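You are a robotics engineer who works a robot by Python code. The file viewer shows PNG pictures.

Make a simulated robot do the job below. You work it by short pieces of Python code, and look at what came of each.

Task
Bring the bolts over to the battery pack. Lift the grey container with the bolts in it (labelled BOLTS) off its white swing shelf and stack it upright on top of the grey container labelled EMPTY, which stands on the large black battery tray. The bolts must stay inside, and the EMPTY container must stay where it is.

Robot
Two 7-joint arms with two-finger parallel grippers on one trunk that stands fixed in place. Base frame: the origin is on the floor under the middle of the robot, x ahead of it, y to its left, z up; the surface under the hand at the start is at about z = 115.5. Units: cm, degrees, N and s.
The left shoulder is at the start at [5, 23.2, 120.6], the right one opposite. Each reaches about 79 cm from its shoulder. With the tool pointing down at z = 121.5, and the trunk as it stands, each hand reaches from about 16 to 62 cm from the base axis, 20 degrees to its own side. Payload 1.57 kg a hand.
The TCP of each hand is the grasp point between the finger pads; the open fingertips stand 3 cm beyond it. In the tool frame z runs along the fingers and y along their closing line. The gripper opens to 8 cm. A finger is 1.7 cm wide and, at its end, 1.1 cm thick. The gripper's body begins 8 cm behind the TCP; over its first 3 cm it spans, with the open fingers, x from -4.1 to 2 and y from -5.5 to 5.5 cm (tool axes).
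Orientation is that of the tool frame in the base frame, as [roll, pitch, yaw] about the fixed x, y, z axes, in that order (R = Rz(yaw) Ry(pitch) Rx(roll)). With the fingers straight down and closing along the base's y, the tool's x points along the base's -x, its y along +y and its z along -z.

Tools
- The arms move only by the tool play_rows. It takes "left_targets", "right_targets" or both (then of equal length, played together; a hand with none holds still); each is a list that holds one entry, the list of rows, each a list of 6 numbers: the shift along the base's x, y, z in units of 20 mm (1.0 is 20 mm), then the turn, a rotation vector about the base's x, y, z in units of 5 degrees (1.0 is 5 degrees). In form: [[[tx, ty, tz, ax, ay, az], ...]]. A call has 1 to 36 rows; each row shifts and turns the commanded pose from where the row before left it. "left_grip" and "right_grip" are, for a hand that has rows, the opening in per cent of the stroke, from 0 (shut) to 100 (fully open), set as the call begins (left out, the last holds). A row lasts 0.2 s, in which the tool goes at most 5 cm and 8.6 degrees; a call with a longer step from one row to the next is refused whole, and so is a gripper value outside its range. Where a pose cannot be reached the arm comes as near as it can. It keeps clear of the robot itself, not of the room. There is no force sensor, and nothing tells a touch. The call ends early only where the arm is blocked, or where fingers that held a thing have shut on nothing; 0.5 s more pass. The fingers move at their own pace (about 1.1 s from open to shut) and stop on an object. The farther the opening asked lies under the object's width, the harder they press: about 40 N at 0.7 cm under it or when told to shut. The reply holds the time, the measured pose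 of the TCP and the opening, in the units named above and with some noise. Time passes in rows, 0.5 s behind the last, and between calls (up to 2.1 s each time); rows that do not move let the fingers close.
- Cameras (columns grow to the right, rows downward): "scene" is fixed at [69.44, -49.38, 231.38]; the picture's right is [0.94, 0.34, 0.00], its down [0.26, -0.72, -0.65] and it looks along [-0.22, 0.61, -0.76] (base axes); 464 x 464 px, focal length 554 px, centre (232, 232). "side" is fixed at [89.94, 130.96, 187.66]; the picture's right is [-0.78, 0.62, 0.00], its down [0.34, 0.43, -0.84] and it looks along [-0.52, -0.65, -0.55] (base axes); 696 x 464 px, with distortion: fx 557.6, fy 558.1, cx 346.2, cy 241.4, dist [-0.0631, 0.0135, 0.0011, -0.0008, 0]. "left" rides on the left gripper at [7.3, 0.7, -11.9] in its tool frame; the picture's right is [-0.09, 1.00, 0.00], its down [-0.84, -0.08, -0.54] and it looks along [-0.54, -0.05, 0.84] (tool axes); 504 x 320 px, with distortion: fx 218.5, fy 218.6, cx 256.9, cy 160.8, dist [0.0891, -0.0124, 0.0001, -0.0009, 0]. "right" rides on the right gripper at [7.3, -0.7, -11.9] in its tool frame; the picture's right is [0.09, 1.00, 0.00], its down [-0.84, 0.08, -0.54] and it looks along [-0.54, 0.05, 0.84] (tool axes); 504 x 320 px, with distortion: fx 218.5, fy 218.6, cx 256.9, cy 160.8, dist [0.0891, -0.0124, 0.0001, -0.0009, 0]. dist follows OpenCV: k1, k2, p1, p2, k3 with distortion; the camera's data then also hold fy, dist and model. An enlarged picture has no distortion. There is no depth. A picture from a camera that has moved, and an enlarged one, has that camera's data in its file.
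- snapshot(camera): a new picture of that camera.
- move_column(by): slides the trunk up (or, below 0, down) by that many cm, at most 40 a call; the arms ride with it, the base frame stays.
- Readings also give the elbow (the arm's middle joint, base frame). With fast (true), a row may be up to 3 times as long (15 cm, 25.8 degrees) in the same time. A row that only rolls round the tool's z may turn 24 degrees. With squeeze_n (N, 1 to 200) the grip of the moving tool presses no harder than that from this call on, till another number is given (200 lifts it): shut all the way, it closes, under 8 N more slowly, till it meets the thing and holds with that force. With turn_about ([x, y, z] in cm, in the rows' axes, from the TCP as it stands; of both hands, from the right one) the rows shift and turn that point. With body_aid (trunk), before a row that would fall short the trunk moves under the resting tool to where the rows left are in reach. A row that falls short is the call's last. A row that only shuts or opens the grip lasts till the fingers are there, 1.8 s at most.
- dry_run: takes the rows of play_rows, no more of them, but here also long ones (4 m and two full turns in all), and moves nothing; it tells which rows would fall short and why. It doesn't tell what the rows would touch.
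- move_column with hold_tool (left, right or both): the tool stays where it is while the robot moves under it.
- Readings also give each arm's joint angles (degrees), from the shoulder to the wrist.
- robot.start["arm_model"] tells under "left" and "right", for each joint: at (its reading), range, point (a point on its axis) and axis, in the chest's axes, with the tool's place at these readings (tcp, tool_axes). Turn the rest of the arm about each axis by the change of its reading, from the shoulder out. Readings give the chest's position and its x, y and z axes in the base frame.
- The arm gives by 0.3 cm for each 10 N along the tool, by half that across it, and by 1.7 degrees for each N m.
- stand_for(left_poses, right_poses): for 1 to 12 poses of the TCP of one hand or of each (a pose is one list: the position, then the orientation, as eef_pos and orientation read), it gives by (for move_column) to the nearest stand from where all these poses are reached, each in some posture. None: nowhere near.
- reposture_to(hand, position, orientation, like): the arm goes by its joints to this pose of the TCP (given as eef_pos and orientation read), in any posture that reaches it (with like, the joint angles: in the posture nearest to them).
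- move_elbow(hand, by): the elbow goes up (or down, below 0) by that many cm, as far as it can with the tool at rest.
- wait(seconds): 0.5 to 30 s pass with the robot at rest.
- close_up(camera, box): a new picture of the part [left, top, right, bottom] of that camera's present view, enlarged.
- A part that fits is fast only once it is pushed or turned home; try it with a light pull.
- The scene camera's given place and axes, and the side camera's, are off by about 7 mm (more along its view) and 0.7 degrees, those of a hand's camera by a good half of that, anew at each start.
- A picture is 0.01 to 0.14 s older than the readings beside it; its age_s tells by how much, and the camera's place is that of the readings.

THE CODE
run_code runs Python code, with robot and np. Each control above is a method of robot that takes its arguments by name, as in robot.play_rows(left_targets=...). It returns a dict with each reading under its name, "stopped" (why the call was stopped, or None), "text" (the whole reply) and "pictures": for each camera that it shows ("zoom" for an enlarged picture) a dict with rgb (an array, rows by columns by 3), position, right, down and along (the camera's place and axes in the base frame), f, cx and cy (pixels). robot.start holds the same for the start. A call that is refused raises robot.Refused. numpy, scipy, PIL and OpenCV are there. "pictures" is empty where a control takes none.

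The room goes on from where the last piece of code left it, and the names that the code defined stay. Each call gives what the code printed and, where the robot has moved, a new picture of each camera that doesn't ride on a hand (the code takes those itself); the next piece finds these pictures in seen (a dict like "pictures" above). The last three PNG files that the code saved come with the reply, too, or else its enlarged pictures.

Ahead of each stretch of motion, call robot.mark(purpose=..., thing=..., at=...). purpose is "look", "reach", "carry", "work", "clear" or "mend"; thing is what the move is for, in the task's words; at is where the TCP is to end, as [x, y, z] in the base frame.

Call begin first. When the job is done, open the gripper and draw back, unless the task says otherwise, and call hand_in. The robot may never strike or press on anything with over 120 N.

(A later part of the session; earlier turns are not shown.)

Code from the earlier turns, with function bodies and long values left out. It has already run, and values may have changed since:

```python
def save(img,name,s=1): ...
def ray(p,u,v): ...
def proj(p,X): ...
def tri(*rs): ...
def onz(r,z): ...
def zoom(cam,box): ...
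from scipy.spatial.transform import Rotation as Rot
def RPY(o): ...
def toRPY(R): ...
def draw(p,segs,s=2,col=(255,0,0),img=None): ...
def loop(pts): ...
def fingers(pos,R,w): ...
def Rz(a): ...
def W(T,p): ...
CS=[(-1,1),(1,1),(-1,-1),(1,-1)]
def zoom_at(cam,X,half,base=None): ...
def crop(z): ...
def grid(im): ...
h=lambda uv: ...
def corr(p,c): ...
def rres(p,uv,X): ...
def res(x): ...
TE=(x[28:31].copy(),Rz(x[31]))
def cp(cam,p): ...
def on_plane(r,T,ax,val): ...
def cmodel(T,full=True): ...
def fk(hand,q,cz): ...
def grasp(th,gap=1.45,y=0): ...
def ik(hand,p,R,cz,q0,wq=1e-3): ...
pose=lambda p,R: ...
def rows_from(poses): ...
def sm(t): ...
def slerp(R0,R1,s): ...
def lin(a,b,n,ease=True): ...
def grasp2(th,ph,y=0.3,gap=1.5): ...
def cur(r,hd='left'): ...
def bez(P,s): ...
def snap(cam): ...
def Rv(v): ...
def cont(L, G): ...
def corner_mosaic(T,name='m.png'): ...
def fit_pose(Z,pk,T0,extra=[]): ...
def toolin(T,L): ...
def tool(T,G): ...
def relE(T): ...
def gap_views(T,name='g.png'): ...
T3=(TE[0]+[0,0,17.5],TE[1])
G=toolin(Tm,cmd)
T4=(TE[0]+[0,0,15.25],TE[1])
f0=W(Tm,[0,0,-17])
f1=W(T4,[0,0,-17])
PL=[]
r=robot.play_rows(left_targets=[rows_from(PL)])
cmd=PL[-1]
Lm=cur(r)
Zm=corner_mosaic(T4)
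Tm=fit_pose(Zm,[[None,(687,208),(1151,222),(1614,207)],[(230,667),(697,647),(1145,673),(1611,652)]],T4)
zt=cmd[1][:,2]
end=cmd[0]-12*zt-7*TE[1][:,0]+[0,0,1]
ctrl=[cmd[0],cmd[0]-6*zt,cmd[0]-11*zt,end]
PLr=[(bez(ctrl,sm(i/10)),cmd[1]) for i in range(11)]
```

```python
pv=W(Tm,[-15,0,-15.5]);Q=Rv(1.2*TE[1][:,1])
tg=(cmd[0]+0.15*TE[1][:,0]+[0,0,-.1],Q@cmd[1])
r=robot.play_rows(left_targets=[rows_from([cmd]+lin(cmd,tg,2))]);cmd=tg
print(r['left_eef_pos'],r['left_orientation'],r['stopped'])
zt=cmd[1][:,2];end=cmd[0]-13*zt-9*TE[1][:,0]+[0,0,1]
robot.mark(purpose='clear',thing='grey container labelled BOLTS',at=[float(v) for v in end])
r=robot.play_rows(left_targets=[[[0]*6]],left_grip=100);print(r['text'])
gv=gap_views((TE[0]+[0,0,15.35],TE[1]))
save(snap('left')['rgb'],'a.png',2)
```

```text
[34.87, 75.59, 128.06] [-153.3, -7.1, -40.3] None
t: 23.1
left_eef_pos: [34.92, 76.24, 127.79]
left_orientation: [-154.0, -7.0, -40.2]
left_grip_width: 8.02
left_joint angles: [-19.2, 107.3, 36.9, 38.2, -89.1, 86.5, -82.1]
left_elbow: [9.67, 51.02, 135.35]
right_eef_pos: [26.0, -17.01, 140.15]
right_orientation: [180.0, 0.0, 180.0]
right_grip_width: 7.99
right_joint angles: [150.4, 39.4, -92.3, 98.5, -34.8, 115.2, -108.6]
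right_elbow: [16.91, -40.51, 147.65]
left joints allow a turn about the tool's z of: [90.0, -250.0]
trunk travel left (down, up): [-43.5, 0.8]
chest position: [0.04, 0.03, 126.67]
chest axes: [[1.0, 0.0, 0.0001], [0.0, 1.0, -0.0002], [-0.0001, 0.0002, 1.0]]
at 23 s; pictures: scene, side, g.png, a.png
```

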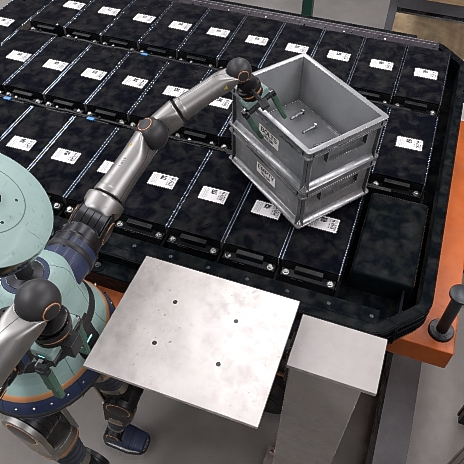

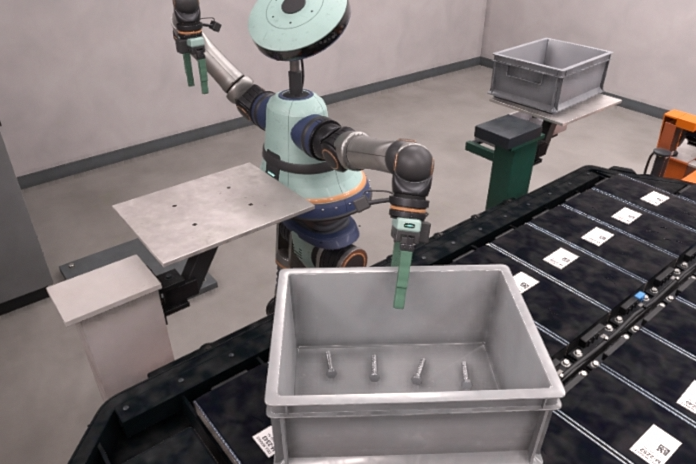

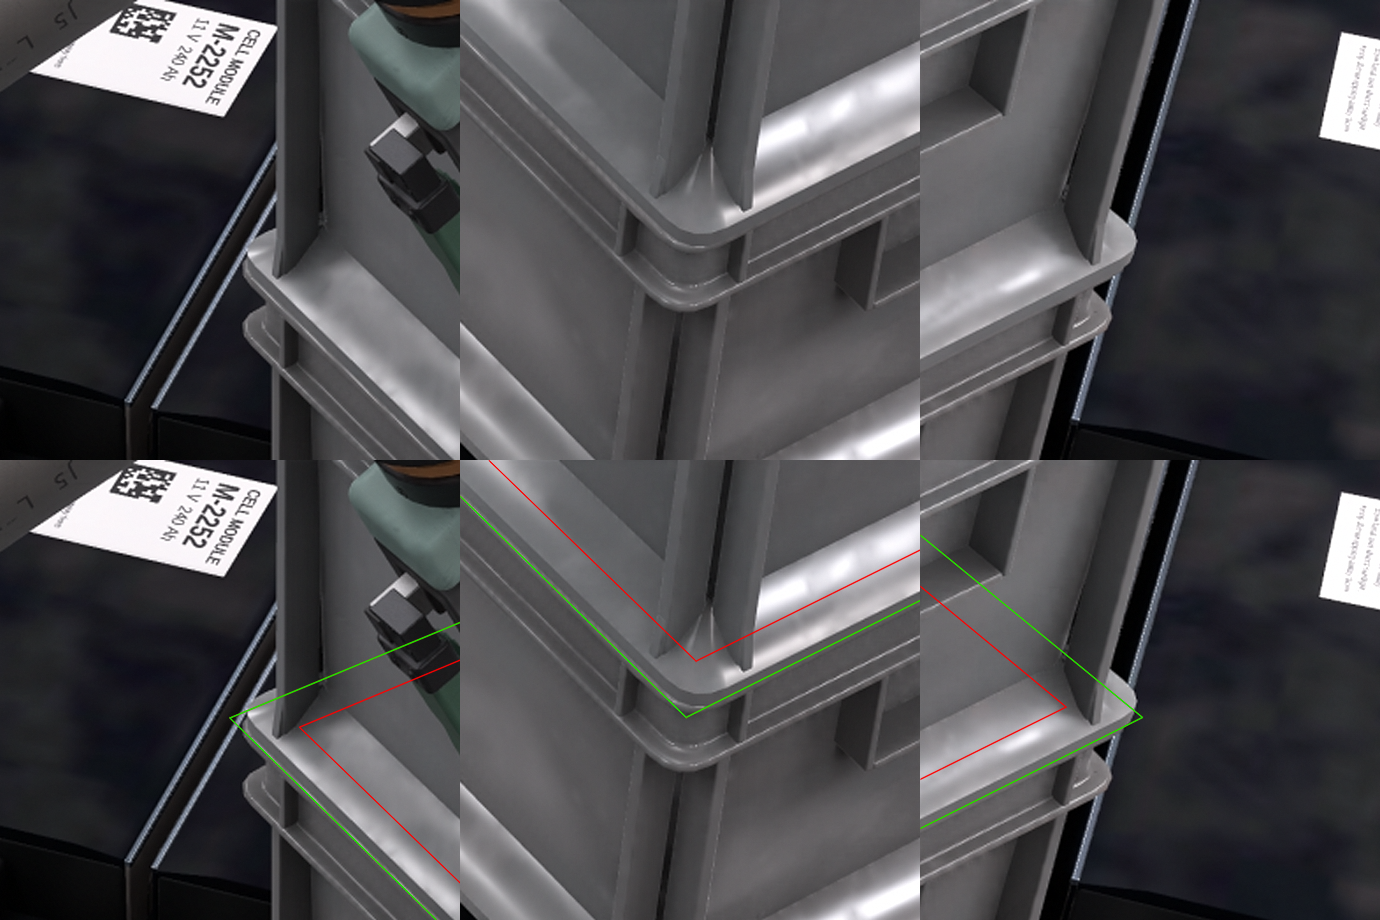

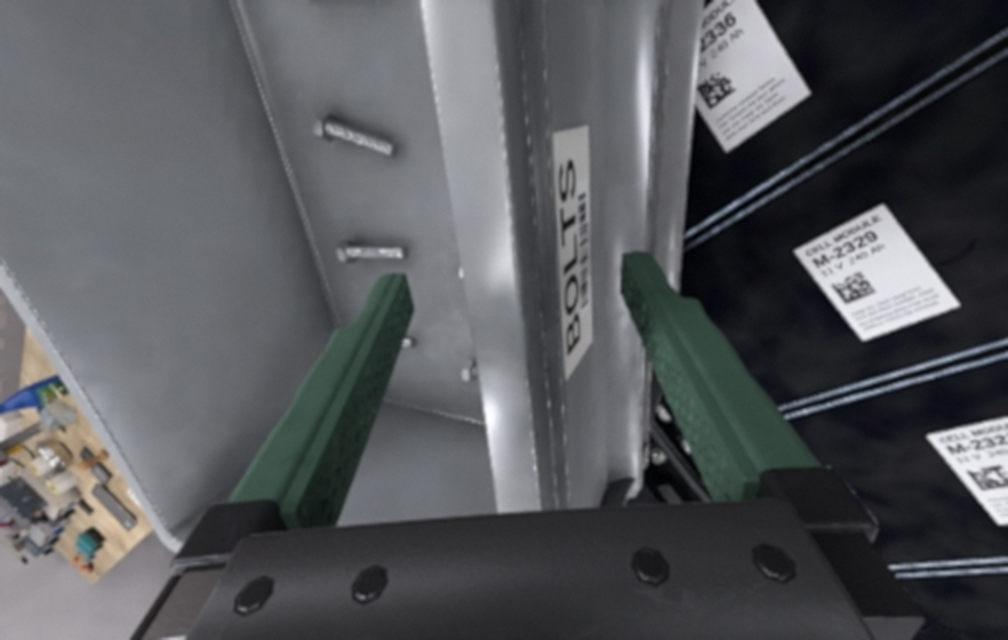

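```python
ctrl=[cmd[0],cmd[0]-7*zt,cmd[0]-12*zt,end]
PLr=[(bez(ctrl,sm(i/10)),cmd[1]) for i in range(11)]
rl=rows_from(PLr);d=robot.dry_run(left_targets=[rl]);print(d['text']);assert 'every row' in d['text']
r=robot.play_rows(left_targets=[rl]);print(r['text']);cmd=PLr[-1]
T5=(TE[0]+[0,0,15.5],TE[1]);Zm=corner_mosaic(T5)
z=zoom('scene',[205,45,400,240]);save(draw(cp('scene',z),cmodel(TE,False)[4:]),'b.png')
save(snap('left')['rgb'],'a.png',2)
```

```text
every row is in reach
t: 25.5
left_eef_pos: [24.7, 65.51, 140.33]
left_orientation: [-153.8, -6.9, -40.2]
left_grip_width: 8.02
left_joint angles: [29.9, 108.4, 18.7, 68.7, -97.2, 115.2, -66.3]
left_elbow: [1.89, 50.62, 136.89]
right_eef_pos: [26.02, -17.03, 140.16]
right_orientation: [179.9, 0.0, -180.0]
right_grip_width: 7.99
right_joint angles: [150.2, 40.0, -92.6, 99.8, -34.9, 114.3, -108.4]
right_elbow: [16.99, -40.42, 147.83]
left joints allow a turn about the tool's z of: [100.0, -230.0]
trunk travel left (down, up): [-44.2, 0.1]
chest position: [-0.04, 0.12, 127.23]
chest axes: [[1.0, 0.0, -0.0001], [0.0, 1.0, 0.0], [0.0001, 0.0, 1.0]]
at 25 s; pictures: scene, side, m.png, b.png, a.png
```

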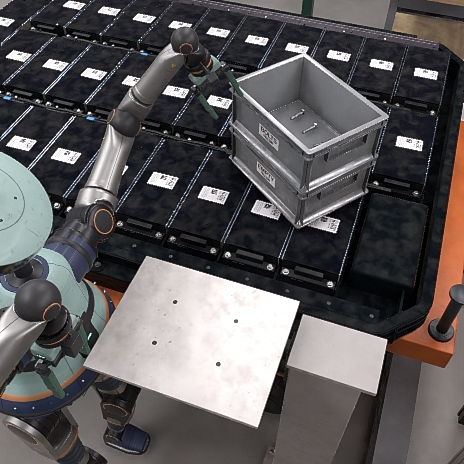

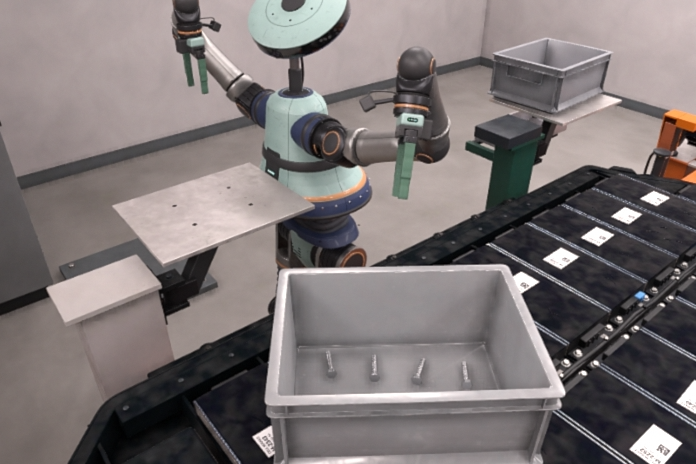

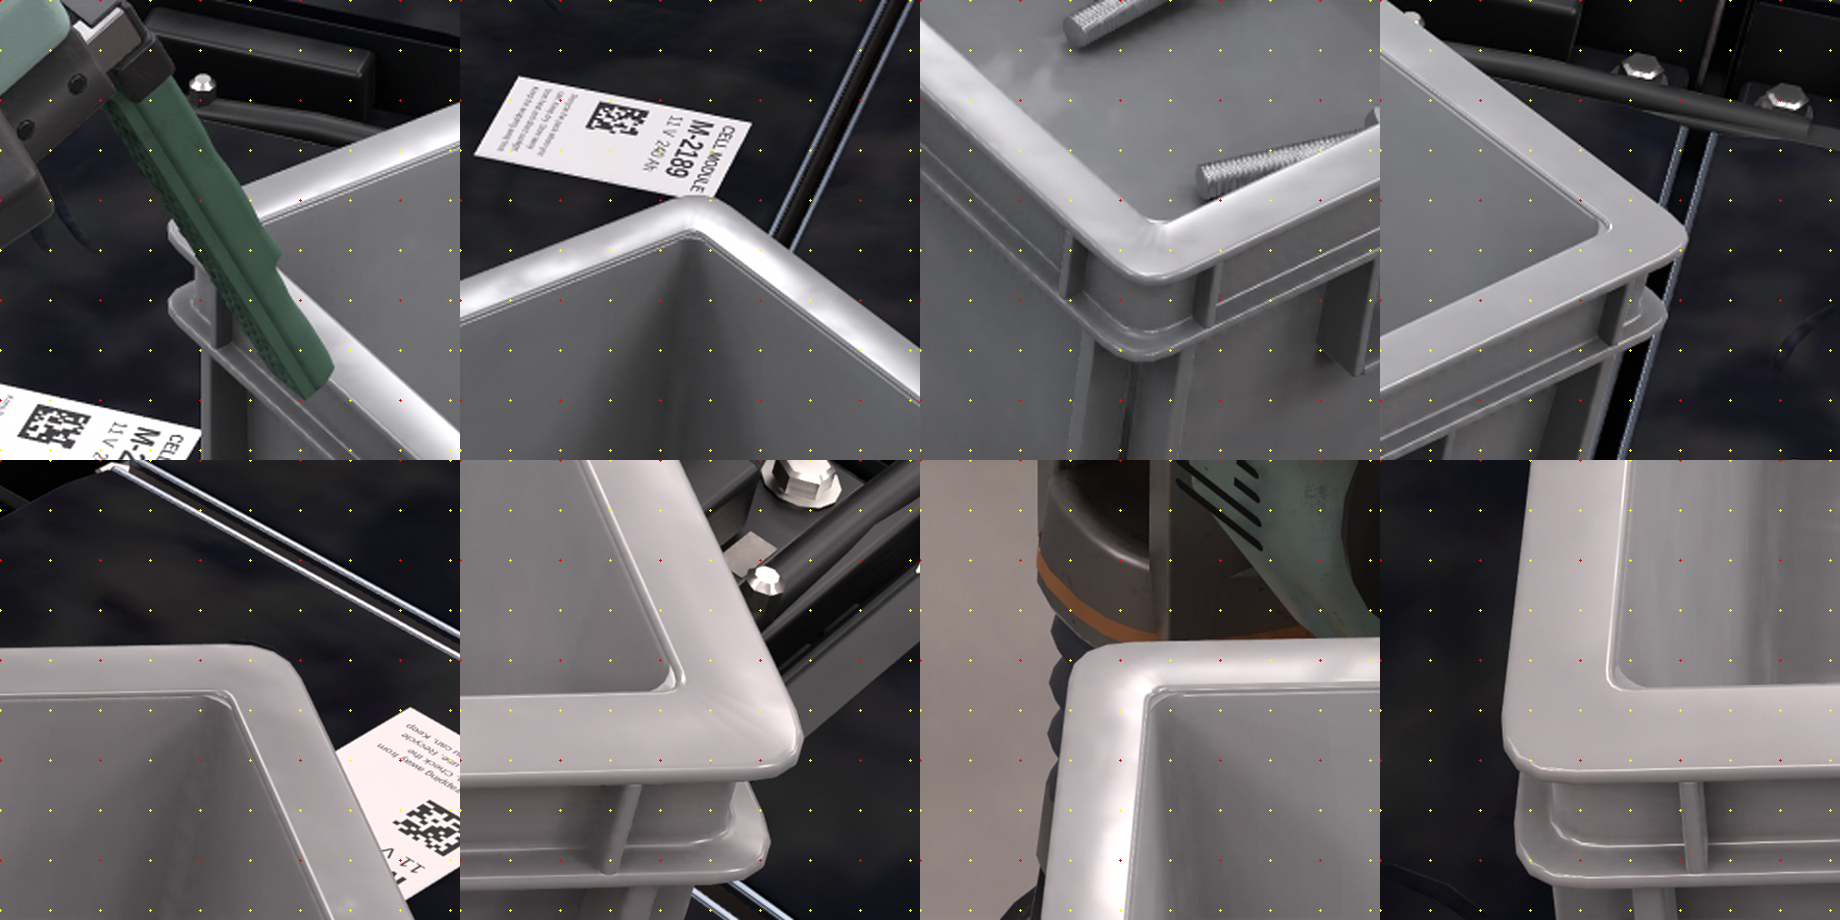

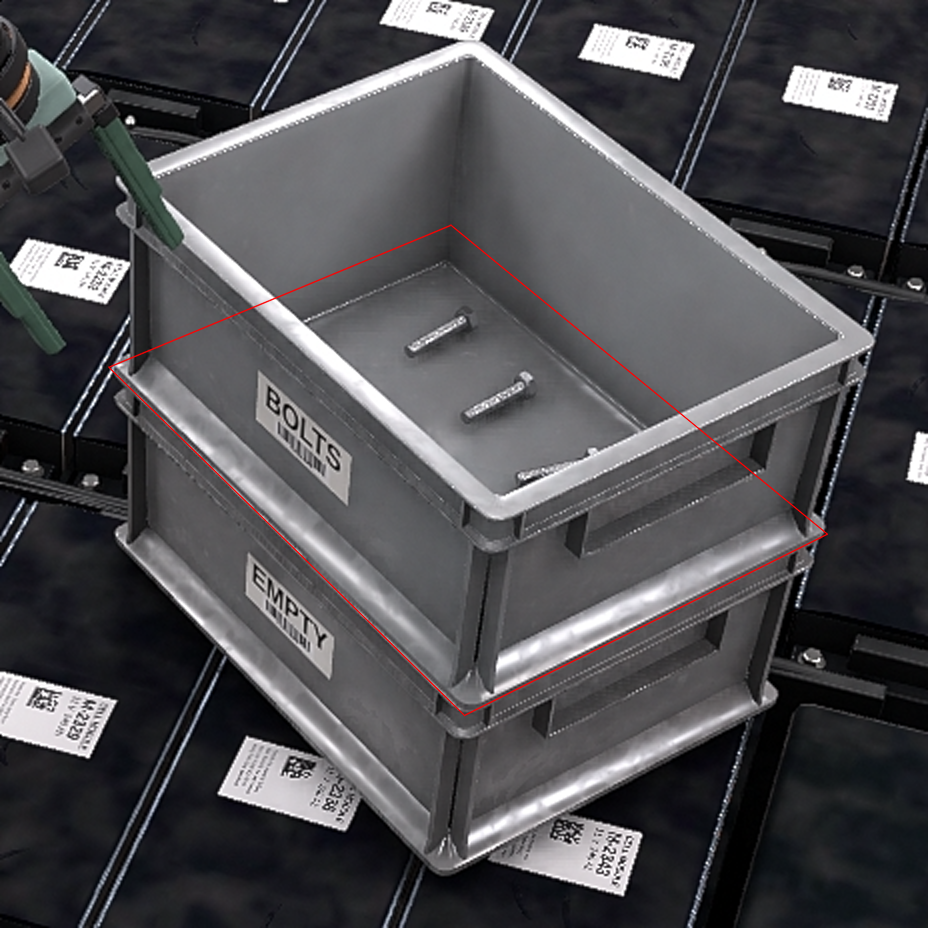

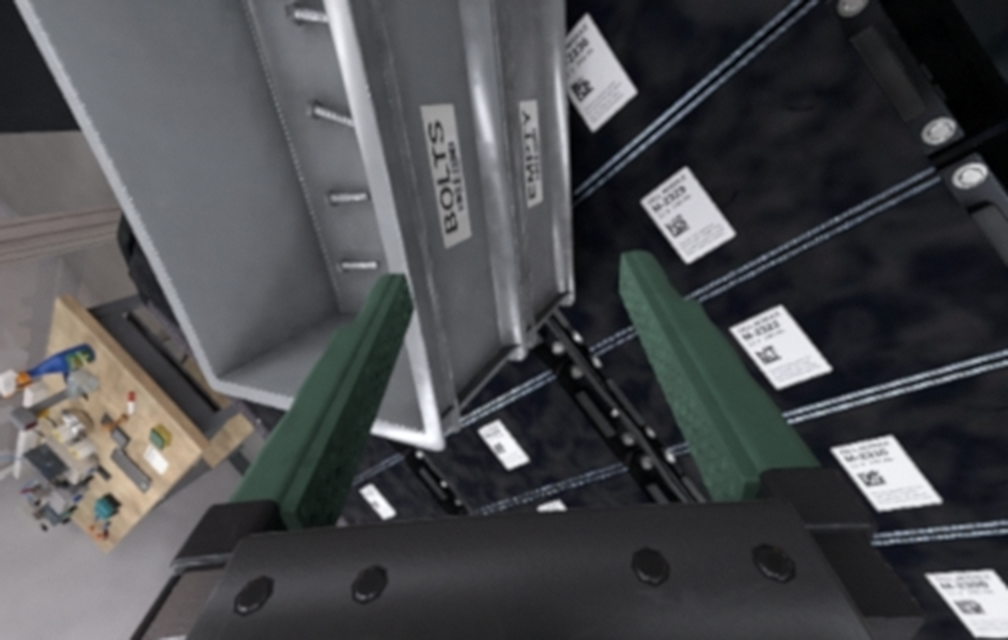

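```python
Tm=fit_pose(Zm,[[None,(696,227),(1155,227),(1617,226)],[(231,689),(691,689),(1143,688),(1606,691)]],T5)
print(relE(Tm))
Lm=cur(r);print([Tm[1].T@(Lm[0]+Lm[1]@np.array([0,s*5.1,3])-Tm[0]) for s in(-1,1)])
```

```text
res [-0.   -0.01  0.04 -0.01 -0.01  0.01 -0.04 -0.01 -0.03  0.01  0.08  0.02
 -0.   -0.02]
(array([ 0.15, -0.05, 15.64]), array([ 0.01, -0.04, -0.01]))
[array([-22.14,   1.7 ,   9.37]), array([-31.31,   1.72,   4.91])]
at 25 s; pictures: none, as the robot has not moved
```

Request:
hand_in()

```text
Handed in.
```

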